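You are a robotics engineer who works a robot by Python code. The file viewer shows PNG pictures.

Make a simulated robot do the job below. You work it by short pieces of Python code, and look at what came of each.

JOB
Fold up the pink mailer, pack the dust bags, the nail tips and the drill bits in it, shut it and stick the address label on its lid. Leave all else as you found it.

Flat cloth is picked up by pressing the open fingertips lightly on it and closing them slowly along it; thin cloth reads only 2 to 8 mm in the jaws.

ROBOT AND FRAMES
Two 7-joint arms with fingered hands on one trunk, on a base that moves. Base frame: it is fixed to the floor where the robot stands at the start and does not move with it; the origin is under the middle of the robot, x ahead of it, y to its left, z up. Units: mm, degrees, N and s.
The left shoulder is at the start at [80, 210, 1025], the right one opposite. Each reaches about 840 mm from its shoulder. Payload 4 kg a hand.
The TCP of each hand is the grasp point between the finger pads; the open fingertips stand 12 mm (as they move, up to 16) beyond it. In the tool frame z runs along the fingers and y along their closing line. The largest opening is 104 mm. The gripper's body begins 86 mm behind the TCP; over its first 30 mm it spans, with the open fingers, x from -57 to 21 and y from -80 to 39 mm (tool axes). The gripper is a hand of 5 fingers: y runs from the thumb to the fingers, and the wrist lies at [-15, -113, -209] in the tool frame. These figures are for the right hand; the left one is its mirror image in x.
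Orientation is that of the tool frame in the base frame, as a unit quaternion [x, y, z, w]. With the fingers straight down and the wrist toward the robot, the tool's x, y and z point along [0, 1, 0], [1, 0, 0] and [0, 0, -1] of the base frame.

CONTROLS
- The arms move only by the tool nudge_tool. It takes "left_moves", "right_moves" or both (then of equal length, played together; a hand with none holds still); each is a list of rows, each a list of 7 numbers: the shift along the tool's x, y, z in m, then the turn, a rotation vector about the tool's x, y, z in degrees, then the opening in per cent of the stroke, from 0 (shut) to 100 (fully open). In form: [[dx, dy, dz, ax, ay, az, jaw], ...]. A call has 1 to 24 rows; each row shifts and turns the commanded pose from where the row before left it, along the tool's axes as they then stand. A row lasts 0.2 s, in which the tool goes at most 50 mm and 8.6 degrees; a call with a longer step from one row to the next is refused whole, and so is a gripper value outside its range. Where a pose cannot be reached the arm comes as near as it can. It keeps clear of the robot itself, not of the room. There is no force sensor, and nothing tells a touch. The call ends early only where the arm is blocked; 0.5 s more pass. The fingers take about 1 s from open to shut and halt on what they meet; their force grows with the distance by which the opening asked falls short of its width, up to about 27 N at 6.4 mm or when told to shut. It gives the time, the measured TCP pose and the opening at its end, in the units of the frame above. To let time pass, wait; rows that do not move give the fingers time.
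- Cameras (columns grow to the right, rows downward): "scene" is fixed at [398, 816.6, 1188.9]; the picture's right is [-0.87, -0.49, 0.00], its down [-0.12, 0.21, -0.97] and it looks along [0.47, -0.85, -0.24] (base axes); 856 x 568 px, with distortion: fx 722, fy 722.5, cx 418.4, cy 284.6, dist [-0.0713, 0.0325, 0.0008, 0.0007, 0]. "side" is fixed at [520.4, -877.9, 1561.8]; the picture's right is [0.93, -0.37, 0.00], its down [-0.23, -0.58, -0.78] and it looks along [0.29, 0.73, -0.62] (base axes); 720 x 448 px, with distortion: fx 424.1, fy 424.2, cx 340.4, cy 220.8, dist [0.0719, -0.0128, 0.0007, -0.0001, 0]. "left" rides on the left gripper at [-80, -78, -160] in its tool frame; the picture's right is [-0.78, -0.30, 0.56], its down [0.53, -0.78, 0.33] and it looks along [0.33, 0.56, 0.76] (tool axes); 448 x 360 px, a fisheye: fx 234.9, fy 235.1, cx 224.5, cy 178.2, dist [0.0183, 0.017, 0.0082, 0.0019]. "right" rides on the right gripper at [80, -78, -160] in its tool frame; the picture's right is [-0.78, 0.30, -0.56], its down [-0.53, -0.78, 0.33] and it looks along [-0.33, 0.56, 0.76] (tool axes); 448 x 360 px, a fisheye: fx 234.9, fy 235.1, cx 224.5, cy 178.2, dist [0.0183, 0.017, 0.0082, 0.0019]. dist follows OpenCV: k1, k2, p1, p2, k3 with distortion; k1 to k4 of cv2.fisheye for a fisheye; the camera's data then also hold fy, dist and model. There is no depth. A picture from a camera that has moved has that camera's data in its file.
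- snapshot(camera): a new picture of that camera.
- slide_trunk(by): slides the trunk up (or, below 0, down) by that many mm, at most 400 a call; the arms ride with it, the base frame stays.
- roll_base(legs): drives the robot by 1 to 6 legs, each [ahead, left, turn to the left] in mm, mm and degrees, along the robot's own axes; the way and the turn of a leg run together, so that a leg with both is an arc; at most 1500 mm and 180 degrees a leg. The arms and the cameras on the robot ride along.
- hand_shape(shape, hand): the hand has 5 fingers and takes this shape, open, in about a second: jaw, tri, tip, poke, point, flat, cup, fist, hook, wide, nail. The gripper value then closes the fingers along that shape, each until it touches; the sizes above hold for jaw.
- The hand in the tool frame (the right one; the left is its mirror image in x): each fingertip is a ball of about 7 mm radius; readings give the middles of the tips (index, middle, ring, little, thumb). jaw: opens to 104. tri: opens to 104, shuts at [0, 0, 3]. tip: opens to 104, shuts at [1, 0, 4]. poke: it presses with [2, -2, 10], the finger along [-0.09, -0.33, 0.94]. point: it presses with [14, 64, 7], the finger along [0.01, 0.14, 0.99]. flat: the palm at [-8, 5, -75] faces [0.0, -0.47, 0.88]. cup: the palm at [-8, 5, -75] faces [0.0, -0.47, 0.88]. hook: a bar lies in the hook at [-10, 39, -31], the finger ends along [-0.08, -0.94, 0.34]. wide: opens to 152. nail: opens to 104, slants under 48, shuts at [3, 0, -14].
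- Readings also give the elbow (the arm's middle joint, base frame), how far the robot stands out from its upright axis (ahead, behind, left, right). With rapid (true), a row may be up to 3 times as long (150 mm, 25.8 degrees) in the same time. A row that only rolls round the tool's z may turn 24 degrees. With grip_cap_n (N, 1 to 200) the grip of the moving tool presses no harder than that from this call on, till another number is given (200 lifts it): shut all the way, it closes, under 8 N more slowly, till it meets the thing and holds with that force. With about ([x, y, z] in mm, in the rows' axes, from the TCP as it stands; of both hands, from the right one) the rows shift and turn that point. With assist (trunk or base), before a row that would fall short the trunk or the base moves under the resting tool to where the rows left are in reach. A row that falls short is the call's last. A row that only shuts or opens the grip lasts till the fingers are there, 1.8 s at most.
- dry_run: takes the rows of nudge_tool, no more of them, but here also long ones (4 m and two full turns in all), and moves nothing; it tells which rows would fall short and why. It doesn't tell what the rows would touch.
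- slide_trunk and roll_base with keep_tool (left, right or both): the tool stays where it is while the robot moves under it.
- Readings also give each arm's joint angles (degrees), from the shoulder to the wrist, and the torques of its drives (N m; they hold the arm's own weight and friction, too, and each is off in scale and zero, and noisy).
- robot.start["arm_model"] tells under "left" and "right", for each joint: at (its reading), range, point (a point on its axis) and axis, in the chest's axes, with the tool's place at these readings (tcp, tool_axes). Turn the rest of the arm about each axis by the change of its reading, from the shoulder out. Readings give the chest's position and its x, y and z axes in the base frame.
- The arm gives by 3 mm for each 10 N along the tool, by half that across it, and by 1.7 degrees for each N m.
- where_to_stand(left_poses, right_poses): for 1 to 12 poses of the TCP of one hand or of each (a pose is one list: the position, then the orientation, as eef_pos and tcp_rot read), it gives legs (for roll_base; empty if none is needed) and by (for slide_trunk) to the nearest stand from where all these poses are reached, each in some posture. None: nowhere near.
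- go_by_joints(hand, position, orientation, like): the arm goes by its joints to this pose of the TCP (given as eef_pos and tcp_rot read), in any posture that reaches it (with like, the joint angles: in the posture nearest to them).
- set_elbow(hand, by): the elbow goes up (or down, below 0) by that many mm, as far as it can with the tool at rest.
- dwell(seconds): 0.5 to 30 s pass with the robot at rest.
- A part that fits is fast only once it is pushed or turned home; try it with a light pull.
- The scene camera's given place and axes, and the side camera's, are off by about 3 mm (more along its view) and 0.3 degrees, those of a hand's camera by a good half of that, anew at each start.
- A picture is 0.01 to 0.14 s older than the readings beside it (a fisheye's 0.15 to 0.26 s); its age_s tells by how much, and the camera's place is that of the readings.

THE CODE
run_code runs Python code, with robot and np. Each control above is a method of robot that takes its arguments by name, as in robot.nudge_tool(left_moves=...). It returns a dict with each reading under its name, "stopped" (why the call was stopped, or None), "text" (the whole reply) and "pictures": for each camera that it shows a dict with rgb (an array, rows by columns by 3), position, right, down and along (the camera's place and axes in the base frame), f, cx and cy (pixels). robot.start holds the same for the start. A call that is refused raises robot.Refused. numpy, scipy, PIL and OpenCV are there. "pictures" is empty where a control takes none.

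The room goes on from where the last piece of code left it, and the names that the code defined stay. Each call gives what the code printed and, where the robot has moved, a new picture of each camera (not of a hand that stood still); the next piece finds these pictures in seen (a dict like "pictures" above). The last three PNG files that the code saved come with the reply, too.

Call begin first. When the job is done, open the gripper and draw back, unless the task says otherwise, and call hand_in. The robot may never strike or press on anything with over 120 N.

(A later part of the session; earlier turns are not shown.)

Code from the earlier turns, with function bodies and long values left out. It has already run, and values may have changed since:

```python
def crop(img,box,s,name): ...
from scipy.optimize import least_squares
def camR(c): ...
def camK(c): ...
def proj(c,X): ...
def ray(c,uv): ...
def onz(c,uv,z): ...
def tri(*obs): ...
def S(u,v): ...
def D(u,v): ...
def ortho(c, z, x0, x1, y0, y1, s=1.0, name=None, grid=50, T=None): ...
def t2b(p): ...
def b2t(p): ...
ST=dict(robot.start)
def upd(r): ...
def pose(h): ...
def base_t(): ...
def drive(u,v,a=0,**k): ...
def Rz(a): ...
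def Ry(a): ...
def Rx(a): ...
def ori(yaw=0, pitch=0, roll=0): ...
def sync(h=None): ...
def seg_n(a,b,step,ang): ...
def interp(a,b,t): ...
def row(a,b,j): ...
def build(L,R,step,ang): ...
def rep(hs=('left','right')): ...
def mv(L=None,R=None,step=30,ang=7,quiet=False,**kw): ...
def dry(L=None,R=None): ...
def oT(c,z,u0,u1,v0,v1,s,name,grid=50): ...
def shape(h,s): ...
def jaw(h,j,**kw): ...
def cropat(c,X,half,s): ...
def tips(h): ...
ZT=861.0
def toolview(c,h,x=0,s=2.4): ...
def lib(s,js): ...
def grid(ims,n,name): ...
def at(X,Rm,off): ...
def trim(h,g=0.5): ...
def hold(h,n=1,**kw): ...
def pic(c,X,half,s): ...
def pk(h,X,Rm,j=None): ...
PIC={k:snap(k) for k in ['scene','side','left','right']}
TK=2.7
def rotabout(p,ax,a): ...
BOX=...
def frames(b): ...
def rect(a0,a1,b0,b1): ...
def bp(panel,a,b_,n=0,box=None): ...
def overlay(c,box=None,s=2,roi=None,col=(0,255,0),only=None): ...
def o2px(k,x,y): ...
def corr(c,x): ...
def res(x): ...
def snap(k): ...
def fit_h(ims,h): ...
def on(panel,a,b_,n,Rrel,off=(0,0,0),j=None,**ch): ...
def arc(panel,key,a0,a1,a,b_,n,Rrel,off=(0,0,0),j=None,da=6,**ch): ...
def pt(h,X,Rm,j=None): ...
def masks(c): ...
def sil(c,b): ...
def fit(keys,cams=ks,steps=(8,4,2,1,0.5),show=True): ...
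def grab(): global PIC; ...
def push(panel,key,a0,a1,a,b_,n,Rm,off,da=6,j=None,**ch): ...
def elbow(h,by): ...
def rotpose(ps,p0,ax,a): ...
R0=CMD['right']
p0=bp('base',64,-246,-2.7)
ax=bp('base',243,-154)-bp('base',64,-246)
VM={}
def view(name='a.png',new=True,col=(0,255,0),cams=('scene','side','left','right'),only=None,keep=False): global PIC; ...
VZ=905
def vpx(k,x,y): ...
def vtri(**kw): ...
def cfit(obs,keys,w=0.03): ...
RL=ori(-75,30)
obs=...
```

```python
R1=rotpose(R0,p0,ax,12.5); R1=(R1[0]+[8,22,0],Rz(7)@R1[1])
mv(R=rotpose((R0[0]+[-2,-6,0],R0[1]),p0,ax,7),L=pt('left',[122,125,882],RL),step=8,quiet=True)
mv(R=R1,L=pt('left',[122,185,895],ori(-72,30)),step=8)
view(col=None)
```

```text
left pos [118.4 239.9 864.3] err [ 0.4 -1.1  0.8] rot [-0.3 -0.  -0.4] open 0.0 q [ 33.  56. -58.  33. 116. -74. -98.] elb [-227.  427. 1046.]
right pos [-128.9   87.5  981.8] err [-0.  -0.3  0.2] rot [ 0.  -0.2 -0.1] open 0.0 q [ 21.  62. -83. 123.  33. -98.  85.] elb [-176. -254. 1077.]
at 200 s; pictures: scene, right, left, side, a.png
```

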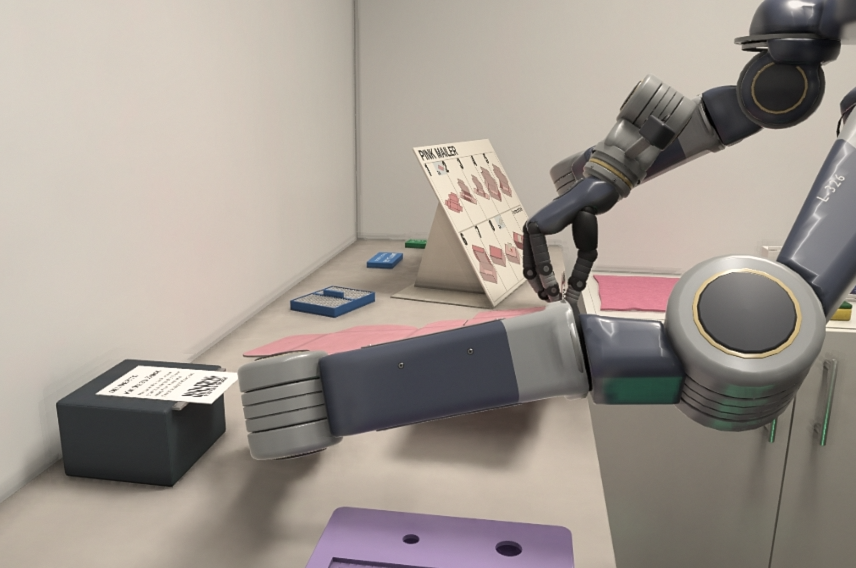

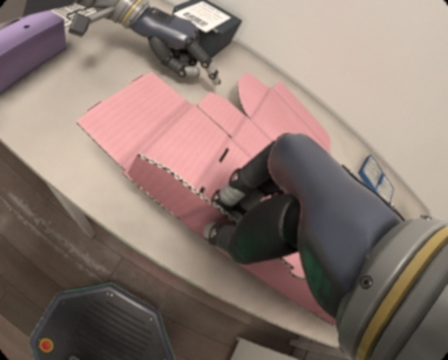

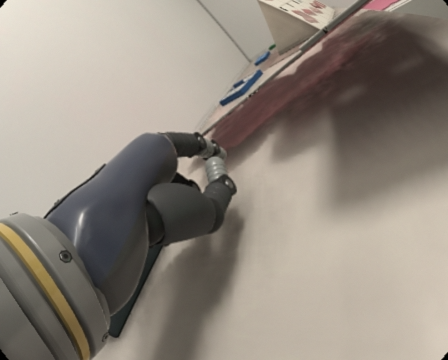

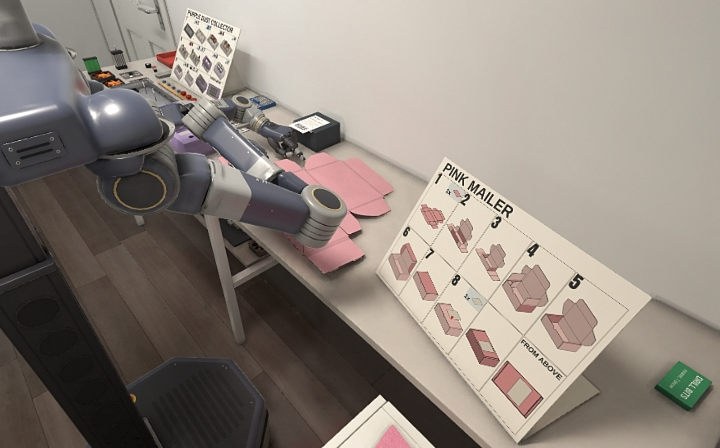

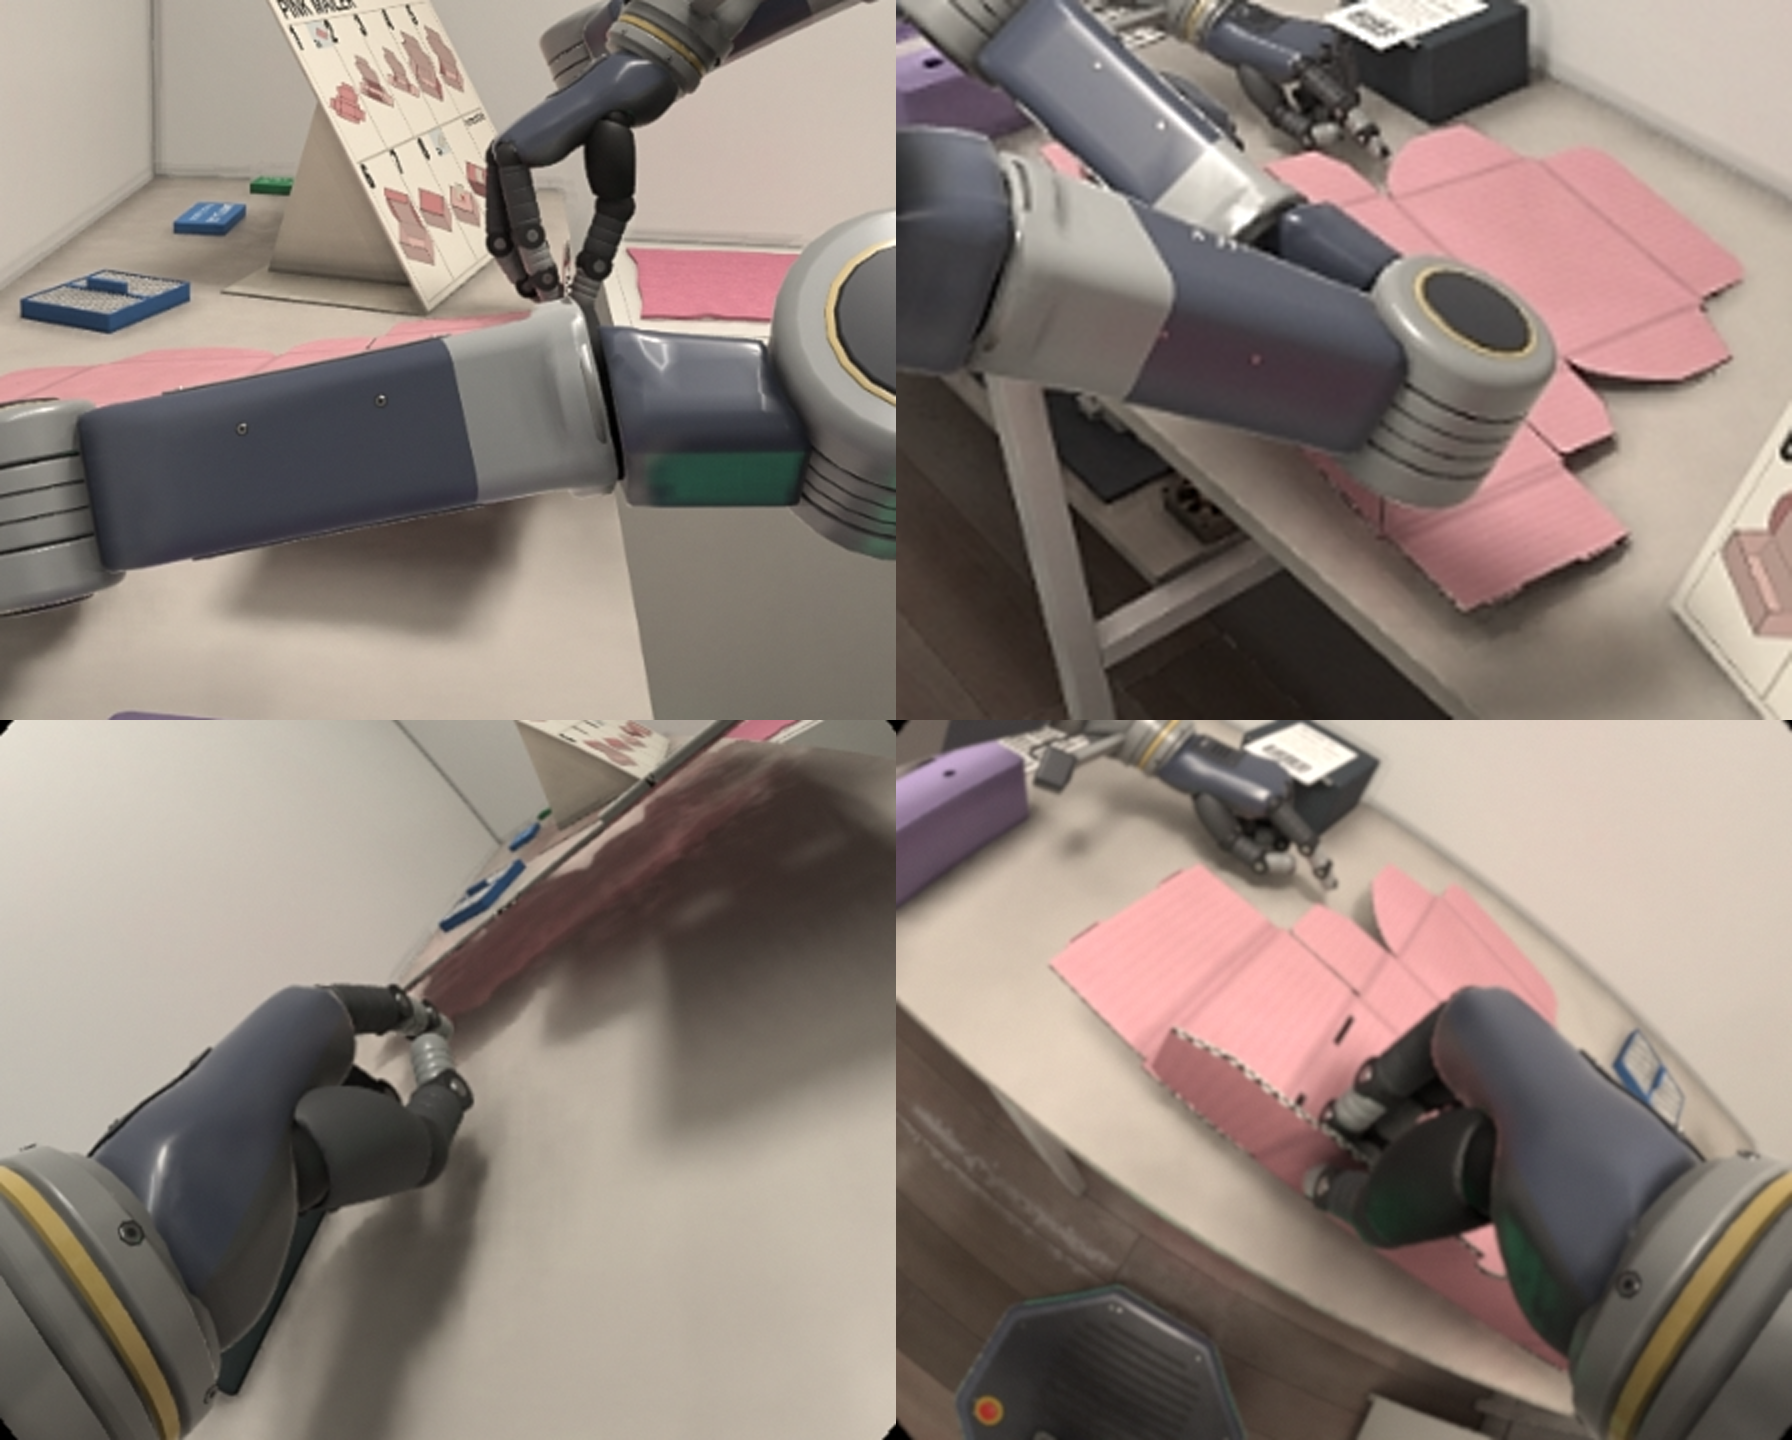

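```python
BOX.update(z=920,roll=8,pitch=8,B=0,LID=4,yaw=0,LL=0)
obs=[('right','IL',-64,246,1049,966),('right','IL',64,246,1200,866),('right','base',37,103,1344,1030),('right','LL',243,154,1390,865),('right','LID',137,98,1391,955),('right','FL',-73,172,1152,1064),('right','FL',-118,172,1172,1029),
('side','IR',-64,-246,1464,609),('side','IR',64,-246,1628,535),('side','LR',243,-154,1731,355),('side','LL',243,154,1462,125),('side','LID',137,-98,1569,359),('side','LID',137,98,1392,195),('left','LID',137,98,510,905),('left','IL',25,249,652,780)]
cfit(obs,['u','v','z','yaw','pitch','roll','B','LID','F'])
print([bp('LL',a,b) for a,b in[(155,128),(192,154),(243,154)]],bp('TU',332,80),bp('TU',332,-80),bp('IR',-64,-246),bp('BL',118,172),tips('left')[0])
```

```text
{'u': -58.2, 'v': 10.8, 'z': 905.7, 'yaw': -2.8, 'pitch': 3.7, 'roll': 8.7, 'B': -1.1, 'LID': -1.1, 'F': 87.6} res [ 4.6  2.3  2.9  0.4  3.7  0.5  2.5  3.7  2.4  2.9  3.5  1.8  4.   1.9 31.4]
[array([103.7, 129.7, 913.2]), array([142. , 153.8, 913.3]), array([192.7, 151.6, 908.1])] [276.8  74.7 887.7] [267.4 -83.2 863.4] [-136.4 -228.9  873.3] [ 69.5 174.8 923.3] [121.7 185.  896. ]
at 200 s; pictures: none, as the robot has not moved
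```

```python
mv(L=pt('left',[138,172,890],ori(-75,34)),quiet=True)
mv(L=pt('left',[138,122,890],ori(-75,34)),step=8)
mv(L=pt('left',[138,120,908],ori(-76,48)),step=5)
R2=(R0[0]+[8,16,1],Rz(6)@R0[1])
mv(R=R2,step=8)
view(col=None)
```

```text
left pos [137.8 173.9 856.1] err [ 0.2 -2.   1.3] rot [-0.1 -0.2 -0.1] open 96.1 q [  20.   58.  -52.   20.  120.  -74. -105.] elb [-192.  378. 1051.]
left pos [139.3 166.2 861.6] err [-1.6  2.   0.4] rot [4.8 1.1 0.6] open 0.0 q [  14.   60.  -45.    5.  126.  -82. -116.] elb [-177.  351. 1061.]
right pos [-136.8   98.   906.5] err [0.4 0.2 0.3] rot [ 0.1 -0.4 -0.2] open 0.0 q [  12.   58.  -99.  116.   16. -101.   93.] elb [-169. -212. 1064.]
at 206 s; pictures: scene, right, left, side, a.png
```

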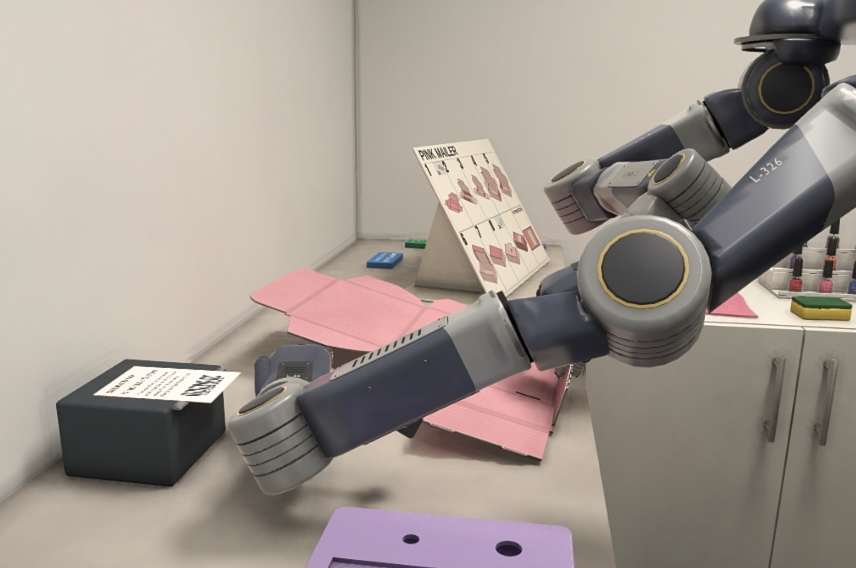

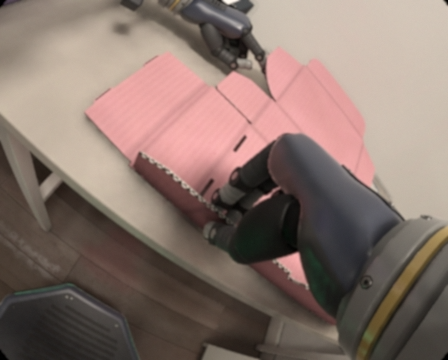

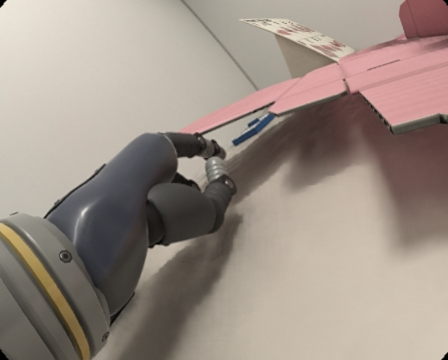

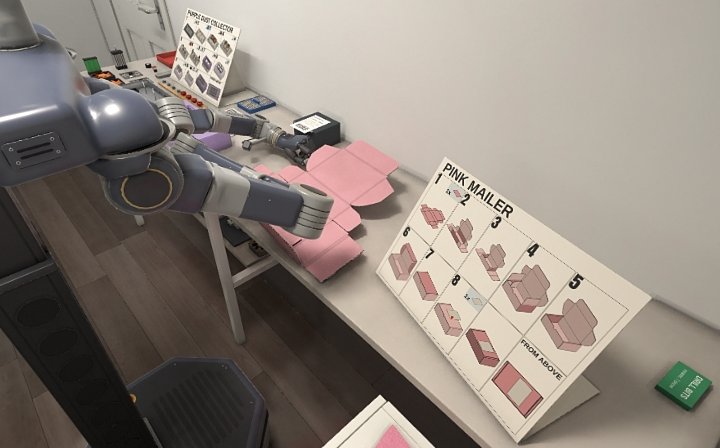

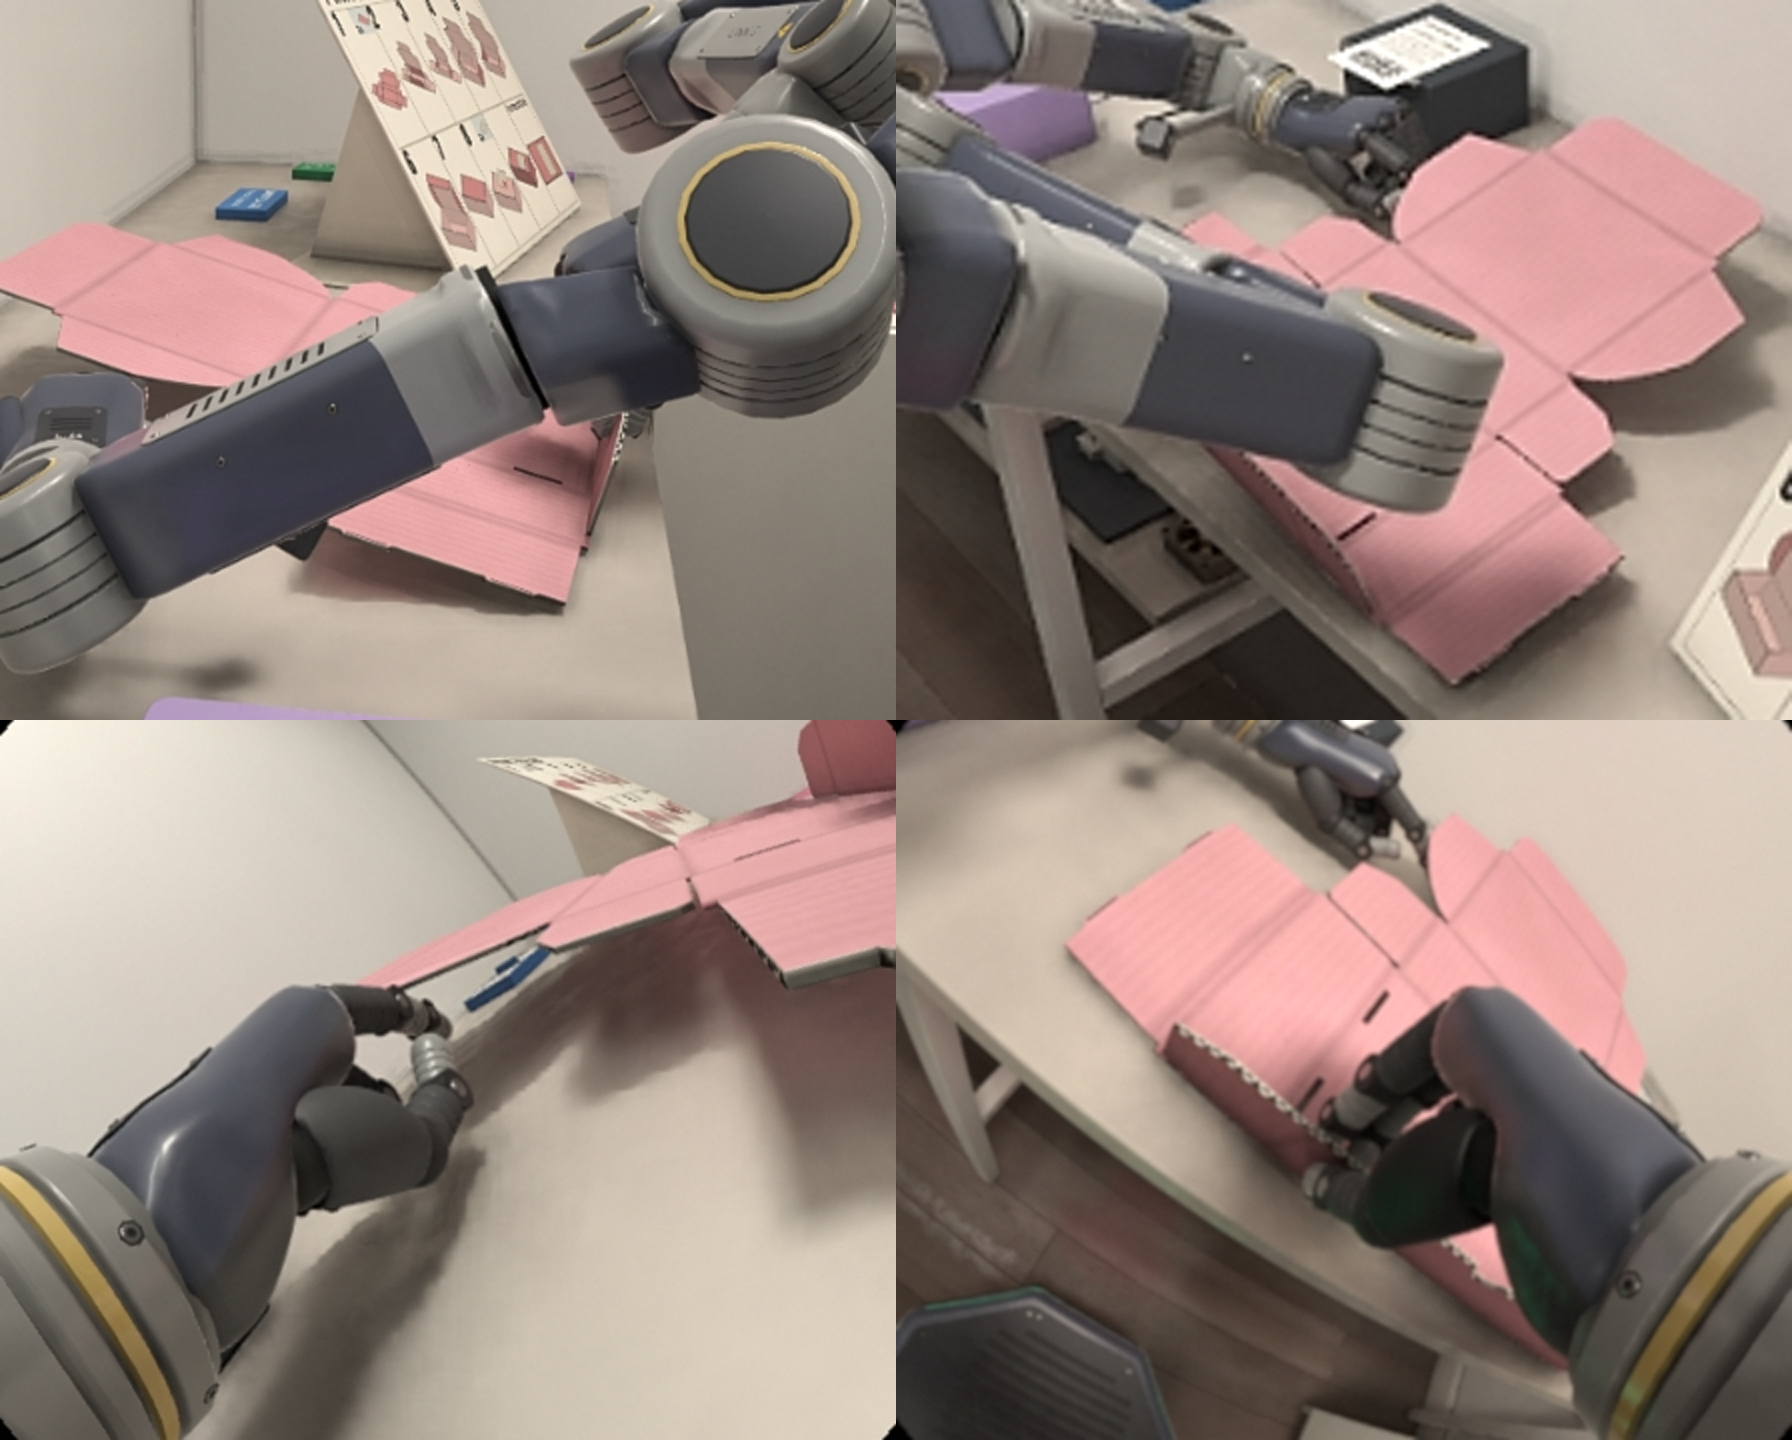

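```python
BOX.update(z=880,roll=0,pitch=-12,B=0,LID=0,yaw=0,LL=0)
obs=[('right','IL',-64,246,1066,946),('right','IL',64,246,1232,824),('right','base',37,103,1376,1006),('right','LL',243,154,1453,814),('right','LID',137,98,1445,920),('right','FL',-73,172,1158,1048),('right','FL',-118,172,1177,1023),
('side','IR',-64,-246,1452,678),('side','IR',64,-246,1621,555),('side','LR',243,-154,1745,320),('side','LL',243,154,1473,135),('side','LID',137,-98,1572,375),('side','LID',137,98,1396,240),('left','LID',137,98,548,925),('left','IL',64,246,786,974),('scene','IL',-64,246,564,601),('scene','LL',243,154,57,343)]
cfit(obs,['u','v','z','yaw','pitch','roll','B','LID','F','LL'])
print(bp('base',-70,0),np.linalg.inv(frames(BOX)['LL'])@np.r_[tips('left')[0],1])
```

```text
{'u': -67.8, 'v': 5.8, 'z': 882.5, 'yaw': -4.5, 'pitch': -14.6, 'roll': 0.1, 'B': -2.8, 'LID': 3.7, 'F': 91.5, 'LL': 4.1} res [2.  1.9 0.9 0.7 2.3 3.3 1.6 2.9 2.4 0.6 1.  1.1 1.8 1.  0.2 0.9 1.4]
[-135.3   11.1  864.9] [194.3 126.5 -27.6   1. ]
at 206 s; pictures: none, as the robot has not moved
```

```python
RR=ori(-4,0)
mv(R=([-138,90,915],RR,60),quiet=True)
mv(R=([-124,70,905],RR,100),step=10)
mv(R=([-124,70,880],RR),step=5,quiet=True)
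mv(R=([-124,70,867],RR),step=4); print(tips('right'),ST['right_joint torques'])
BOX.update(z=ZT+TK,pitch=0,roll=0,B=24,LID=5,F=86.5,u=-65)
view()
```

```text
right pos [-123.5   71.1  904.6] err [ 0.5  1.1 -0.4] rot [-0.2 -0.1  0.2] open 95.1 q [  15.   56.  -96.  114.   19. -105.   95.] elb [-180. -227. 1057.]
right pos [-123.3   71.   870.9] err [0.7 1.  3.9] rot [-0.2 -1.2 -0. ] open 95.3 q [  16.   54. -102.  111.   14. -100.   97.] elb [-186. -229. 1046.]
[[ -64.4   73.5  870.2]
 [ -64.9   56.3  869.7]
 [ -66.9   39.3  871.8]
 [ -69.9   23.2  891.2]
 [-182.    74.9  867.7]] [0.5, 5.15, 1.2, 1.1, 0.54, -0.12, 0.08]
at 211 s; pictures: scene, right, left, side, a.png
```

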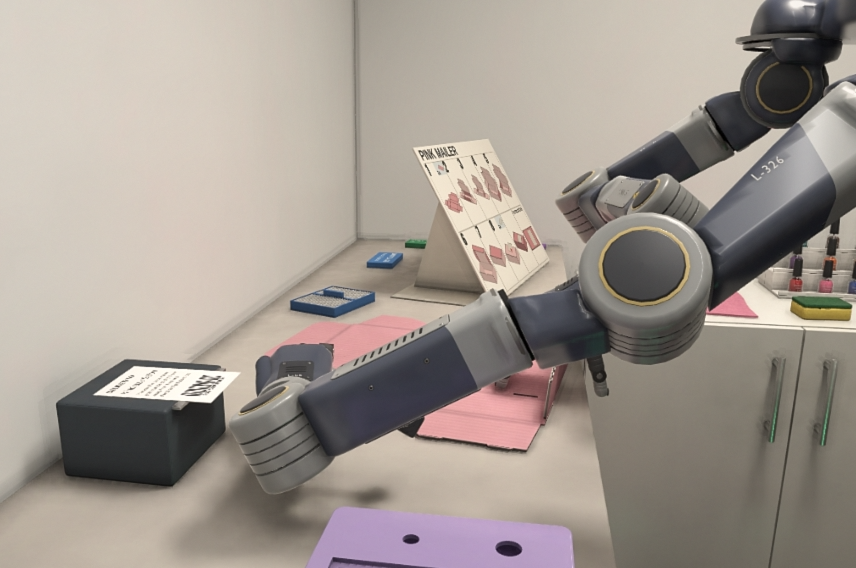

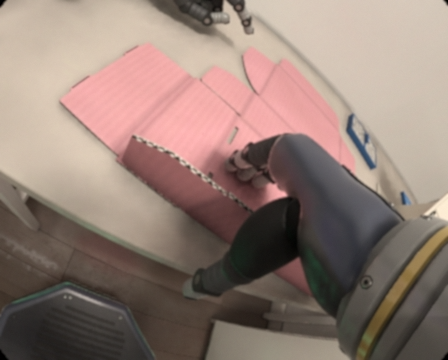

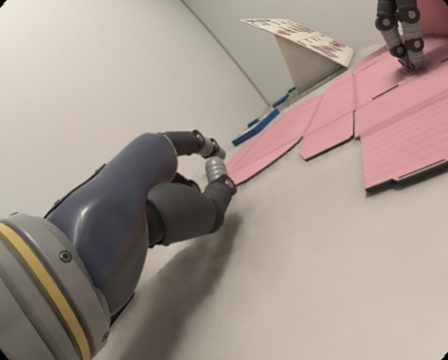

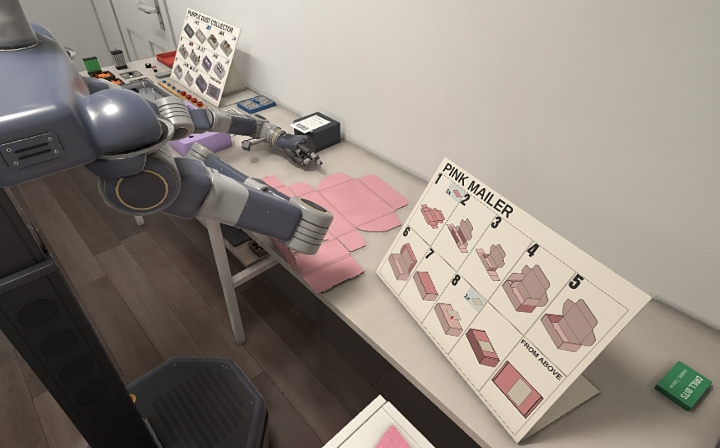

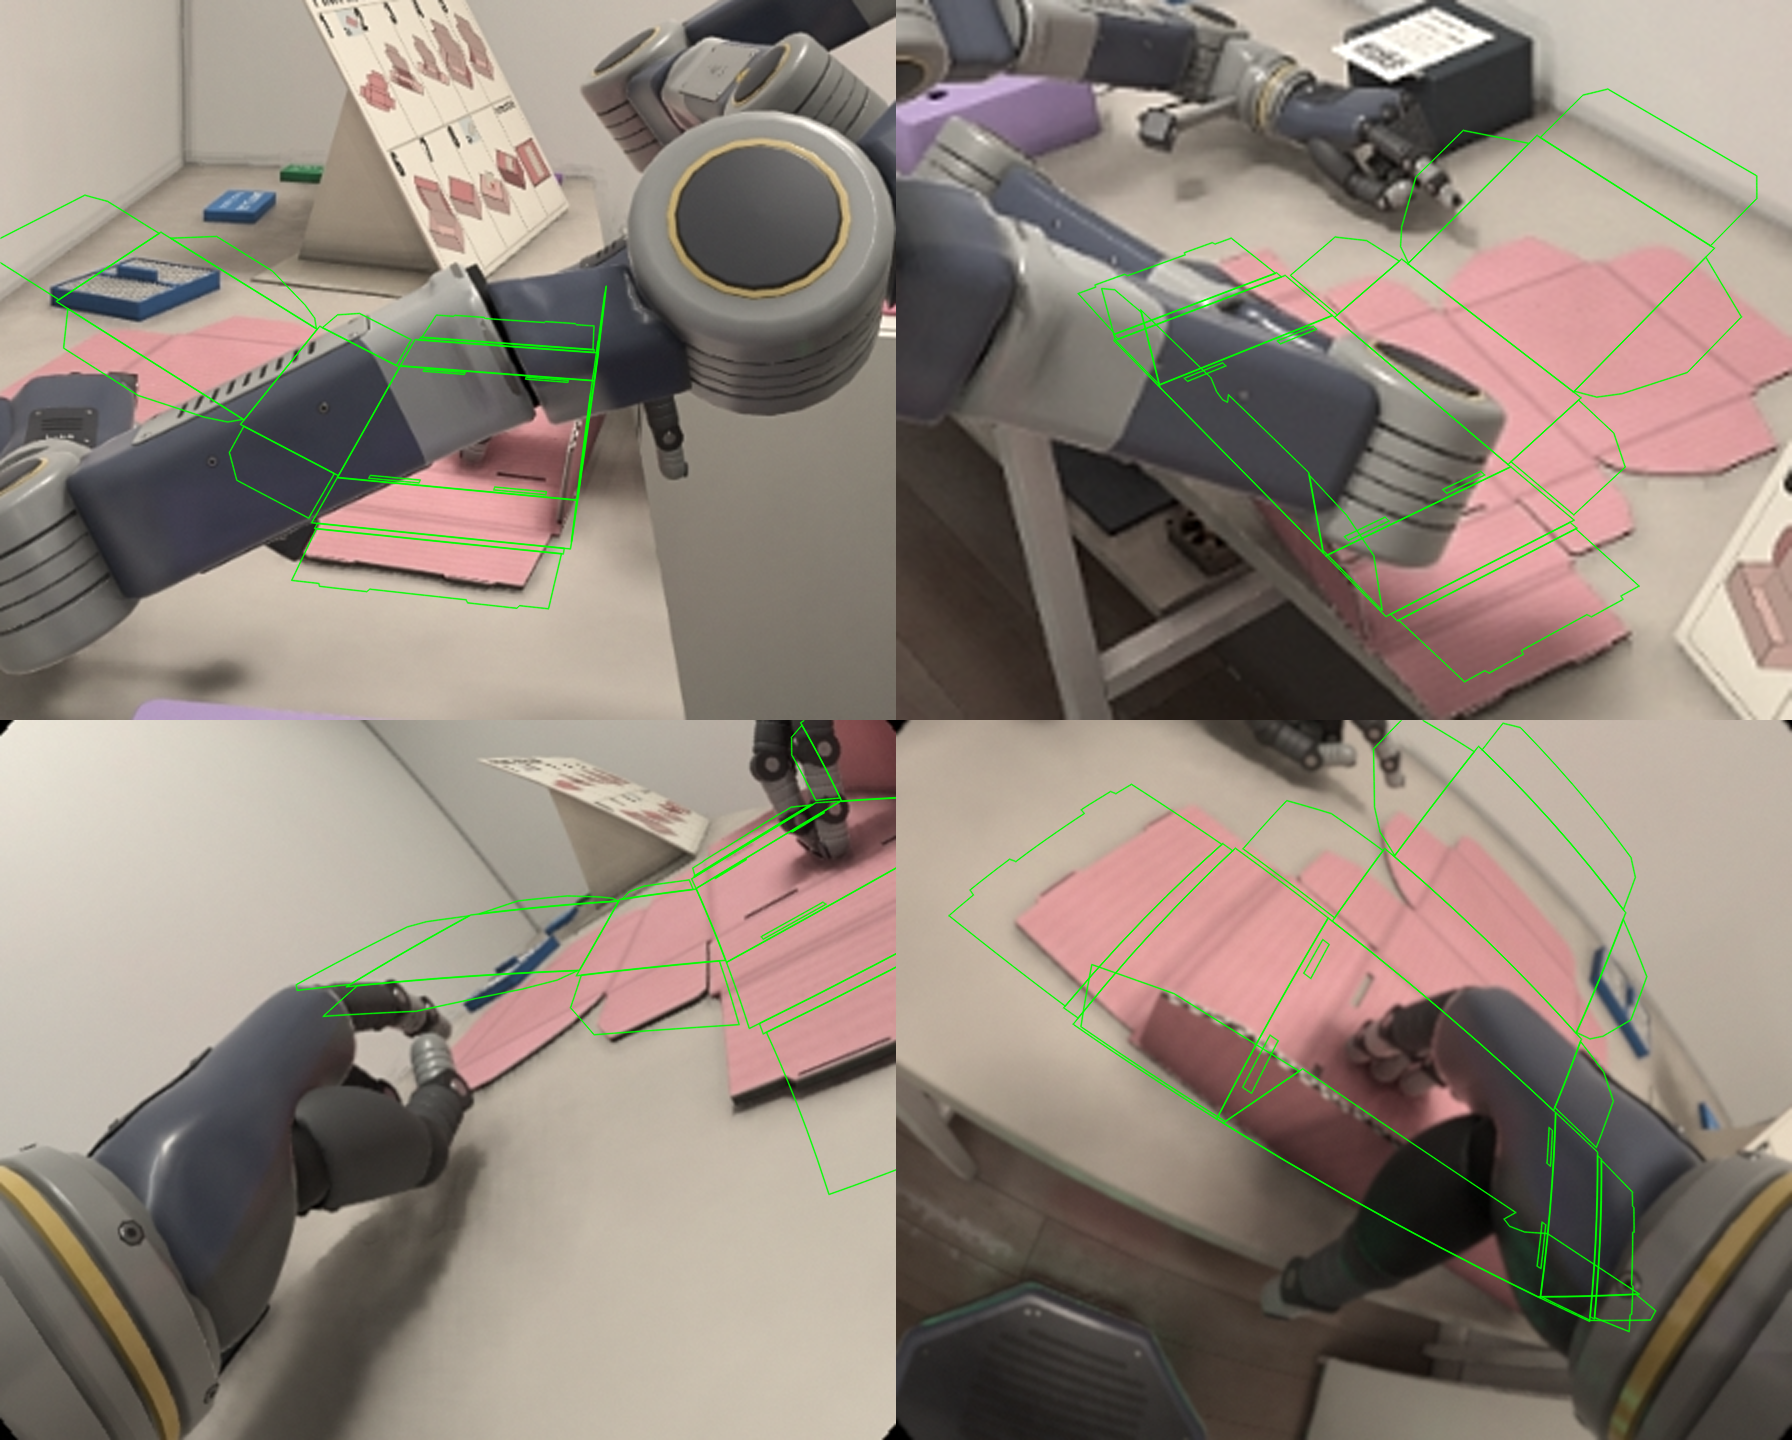

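```python
sync('left')
mv(R=([-124,70,960],RR),L=pt('left',[80,170,960],ori(-60,25)),quiet=True)
mv(R=([-70,-130,980],ori(10,5)),L=([-30,190,990],ori(-15,5)))
BOX.update(B=0,LID=0,LL=0,SL=0,SR=0,u=-66,v=-25,yaw=-8,F=86.5)
grab(); fit(['u','v','yaw','F']); view(new=False)
```

```text
left pos [-30.2 188.4 990.5] err [-0.2 -1.6  0.5] rot [-0.2 -0.1 -0.1] open 95.9 q [ 50.  58. -78. 119.  36. -83.  41.] elb [-273.  480. 1058.]
right pos [ -71.  -127.6  980.9] err [-1.   2.4  0.9] rot [ 0.2  0.1 -0.2] open 96.3 q [ 73.  74. -94. 129.  43. -68.  51.] elb [-349. -426. 1142.]
{'u': -72.6, 'v': -17.8, 'yaw': -9.8, 'F': 88.0}
at 218 s; pictures: scene, right, left, side, a.png
```

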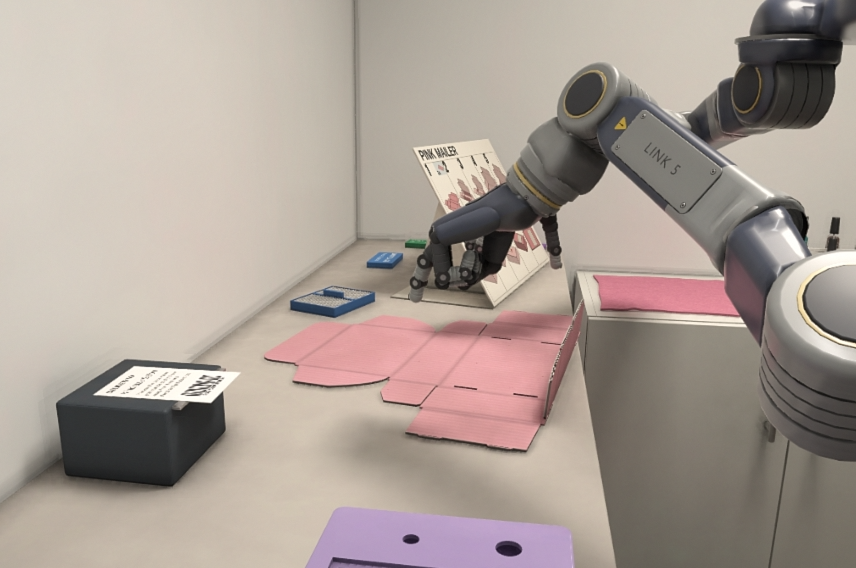

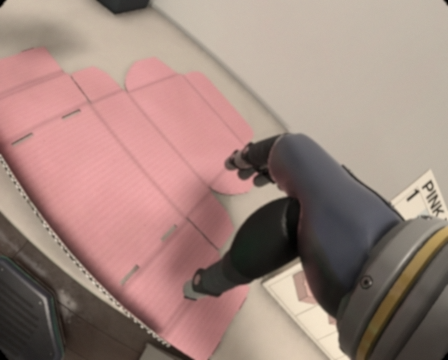

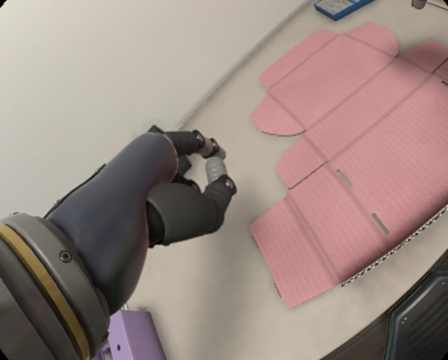

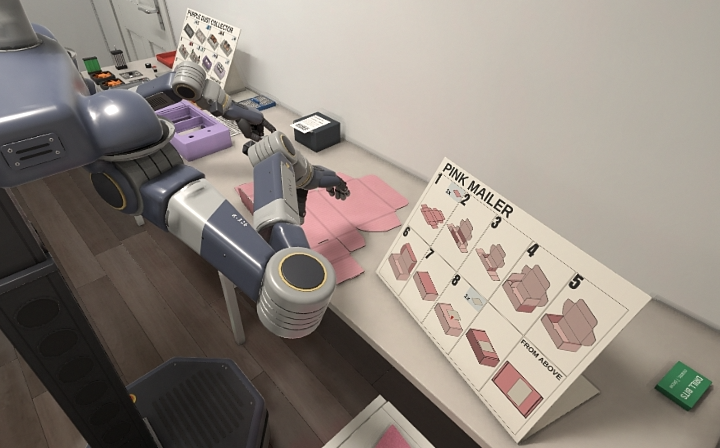

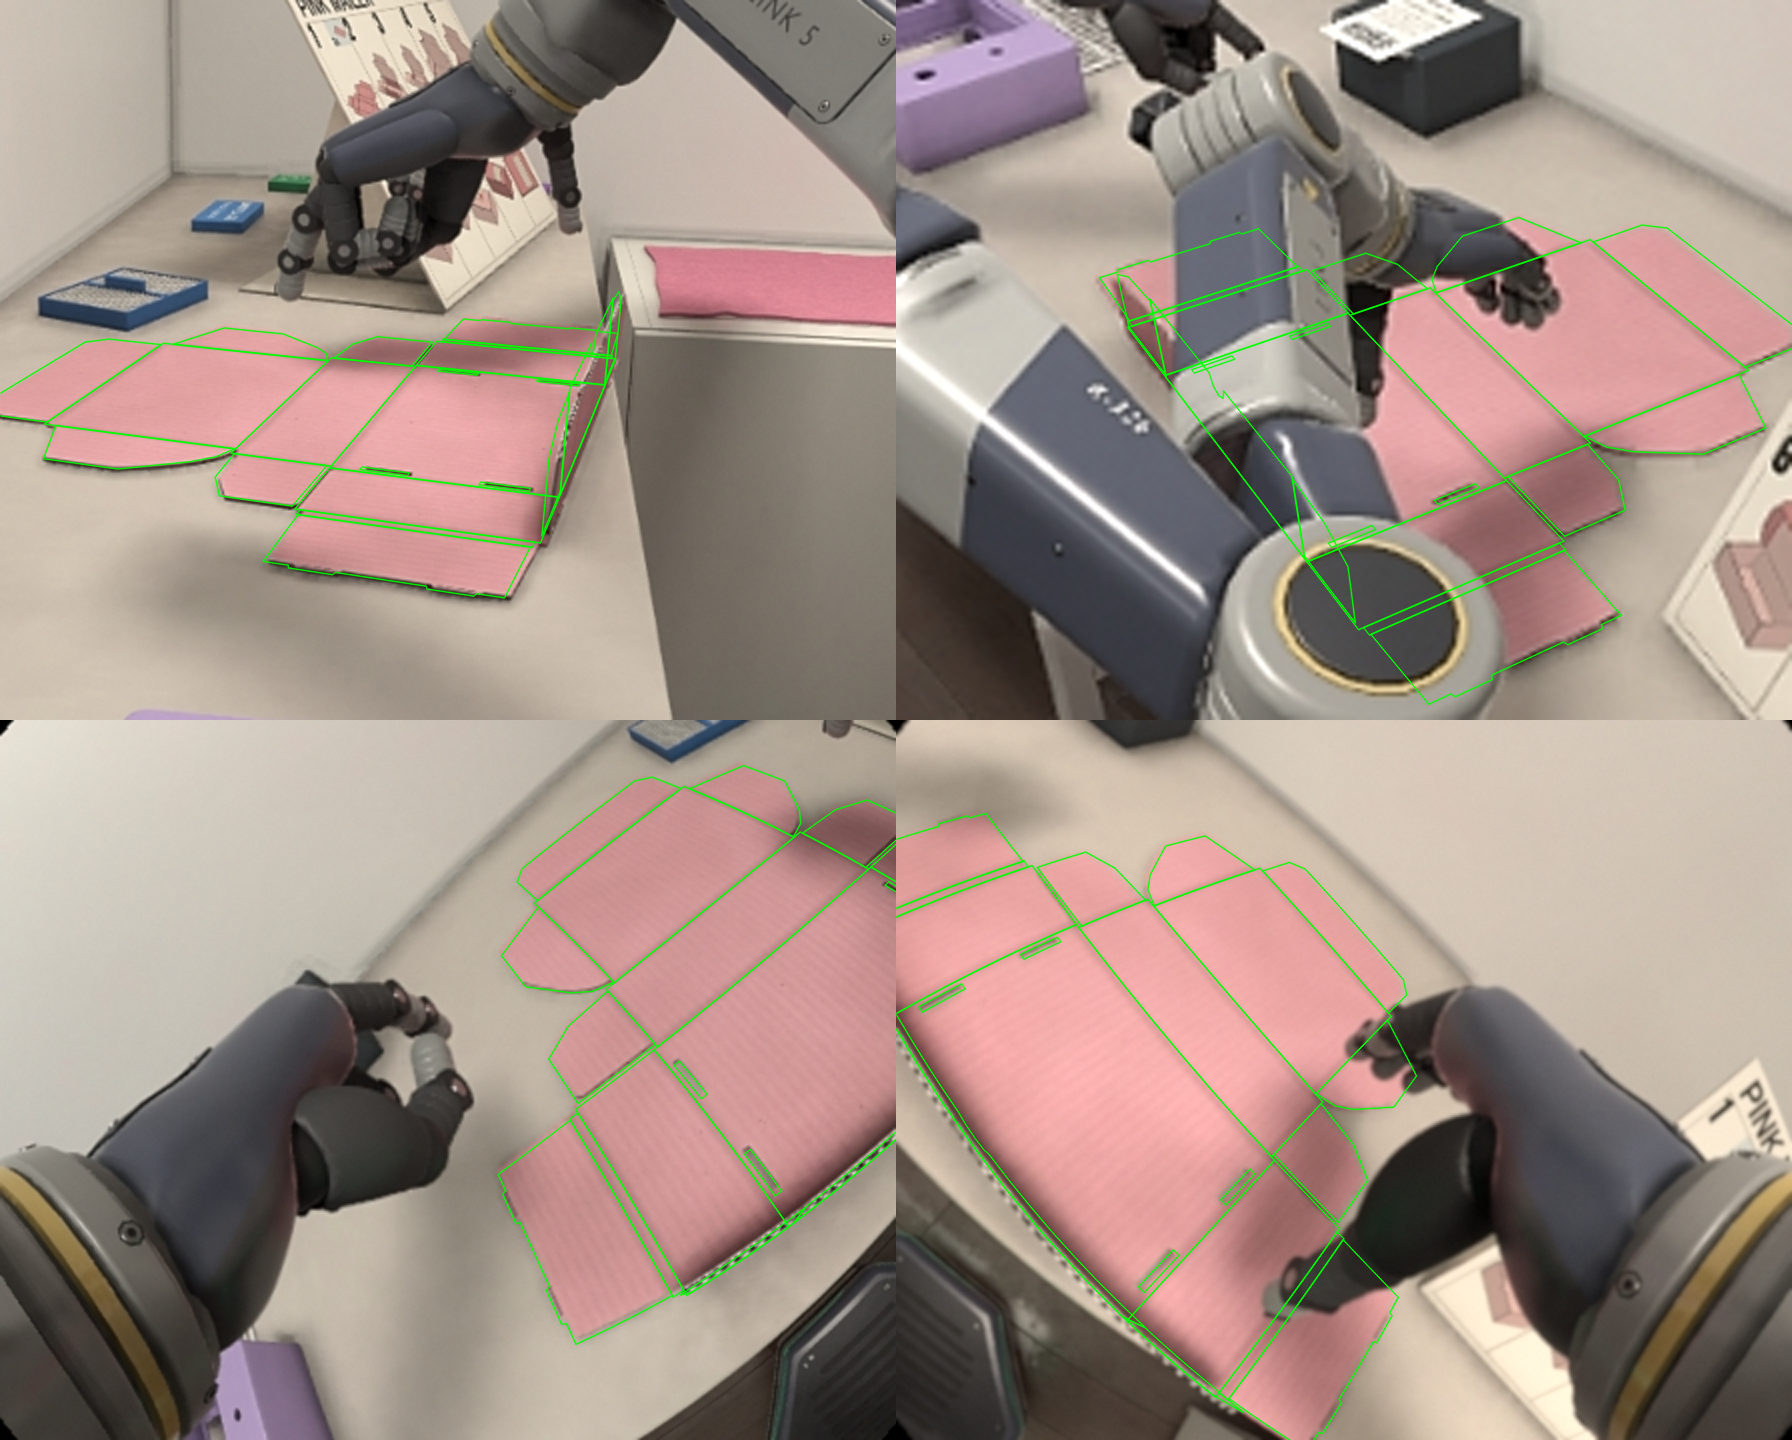

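```python
shape('right','poke'); shape('left','poke')
RR=ori(0,8)
e=bp('LR',205,-154); print(e)
mv(R=pk('right',[e[0],e[1]-15,905],RR))
mv(R=pk('right',[e[0],e[1]-15,866.5],RR),step=8)
mv(R=pk('right',[e[0]+12,e[1]+66,866.5],RR),step=8)
mv(R=pk('right',[e[0]+12,e[1]+60,905],RR),quiet=True)
mv(R=([-50,-130,960],ori(5,5)))
BOX.update(yaw=0,v=0)
grab(); fit(['u','v','yaw']); view(new=False,cams=('scene','right'))
```

```text
right poke 0.2 [[2.0, 2.8, 4.1], [-9.1, -3.3, -42.5], [-25.1, -6.7, -50.2], [-37.9, -9.6, -56.5], [11.6, 2.2, -38.2]]
left poke 0.0 [[-1.3, 7.2, 4.8], [9.0, -2.5, -41.5], [25.2, -7.1, -50.9], [38.5, -9.3, -57.4], [-11.2, 0.0, -38.6]]
[ 103.2 -204.4  863.7]
right pos [ 101.8 -221.9  908.2] err [-0.4 -0.5 -0.1] rot [0.2 0.3 0.2] open 0.2 q [ 61.  69. -94.  87.  42. -48.  40.] elb [-291. -395. 1117.]
right pos [ 101.5 -220.6  870.7] err [-0.8  0.8  0.9] rot [ 0.2 -0.3  0.1] open 0.2 q [ 61.  65. -97.  84.  37. -43.  42.] elb [-300. -389. 1097.]
right pos [ 115.5 -138.4  869.3] err [ 1.2  2.  -0.5] rot [ 0.2 -0.3  0.1] open 0.2 q [ 48.  61. -93.  84.  28. -51.  52.] elb [-254. -351. 1082.]
right pos [ -52.9 -127.8  959.9] err [-2.9  2.2 -0.1] rot [-0.2 -0.2 -0. ] open 0.2 q [ 69.  68. -97. 125.  34. -71.  55.] elb [-333. -409. 1111.]
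{'u': -94.5, 'v': 18.3, 'yaw': 1.4}
at 232 s; pictures: scene, right, left, side, a.png
```

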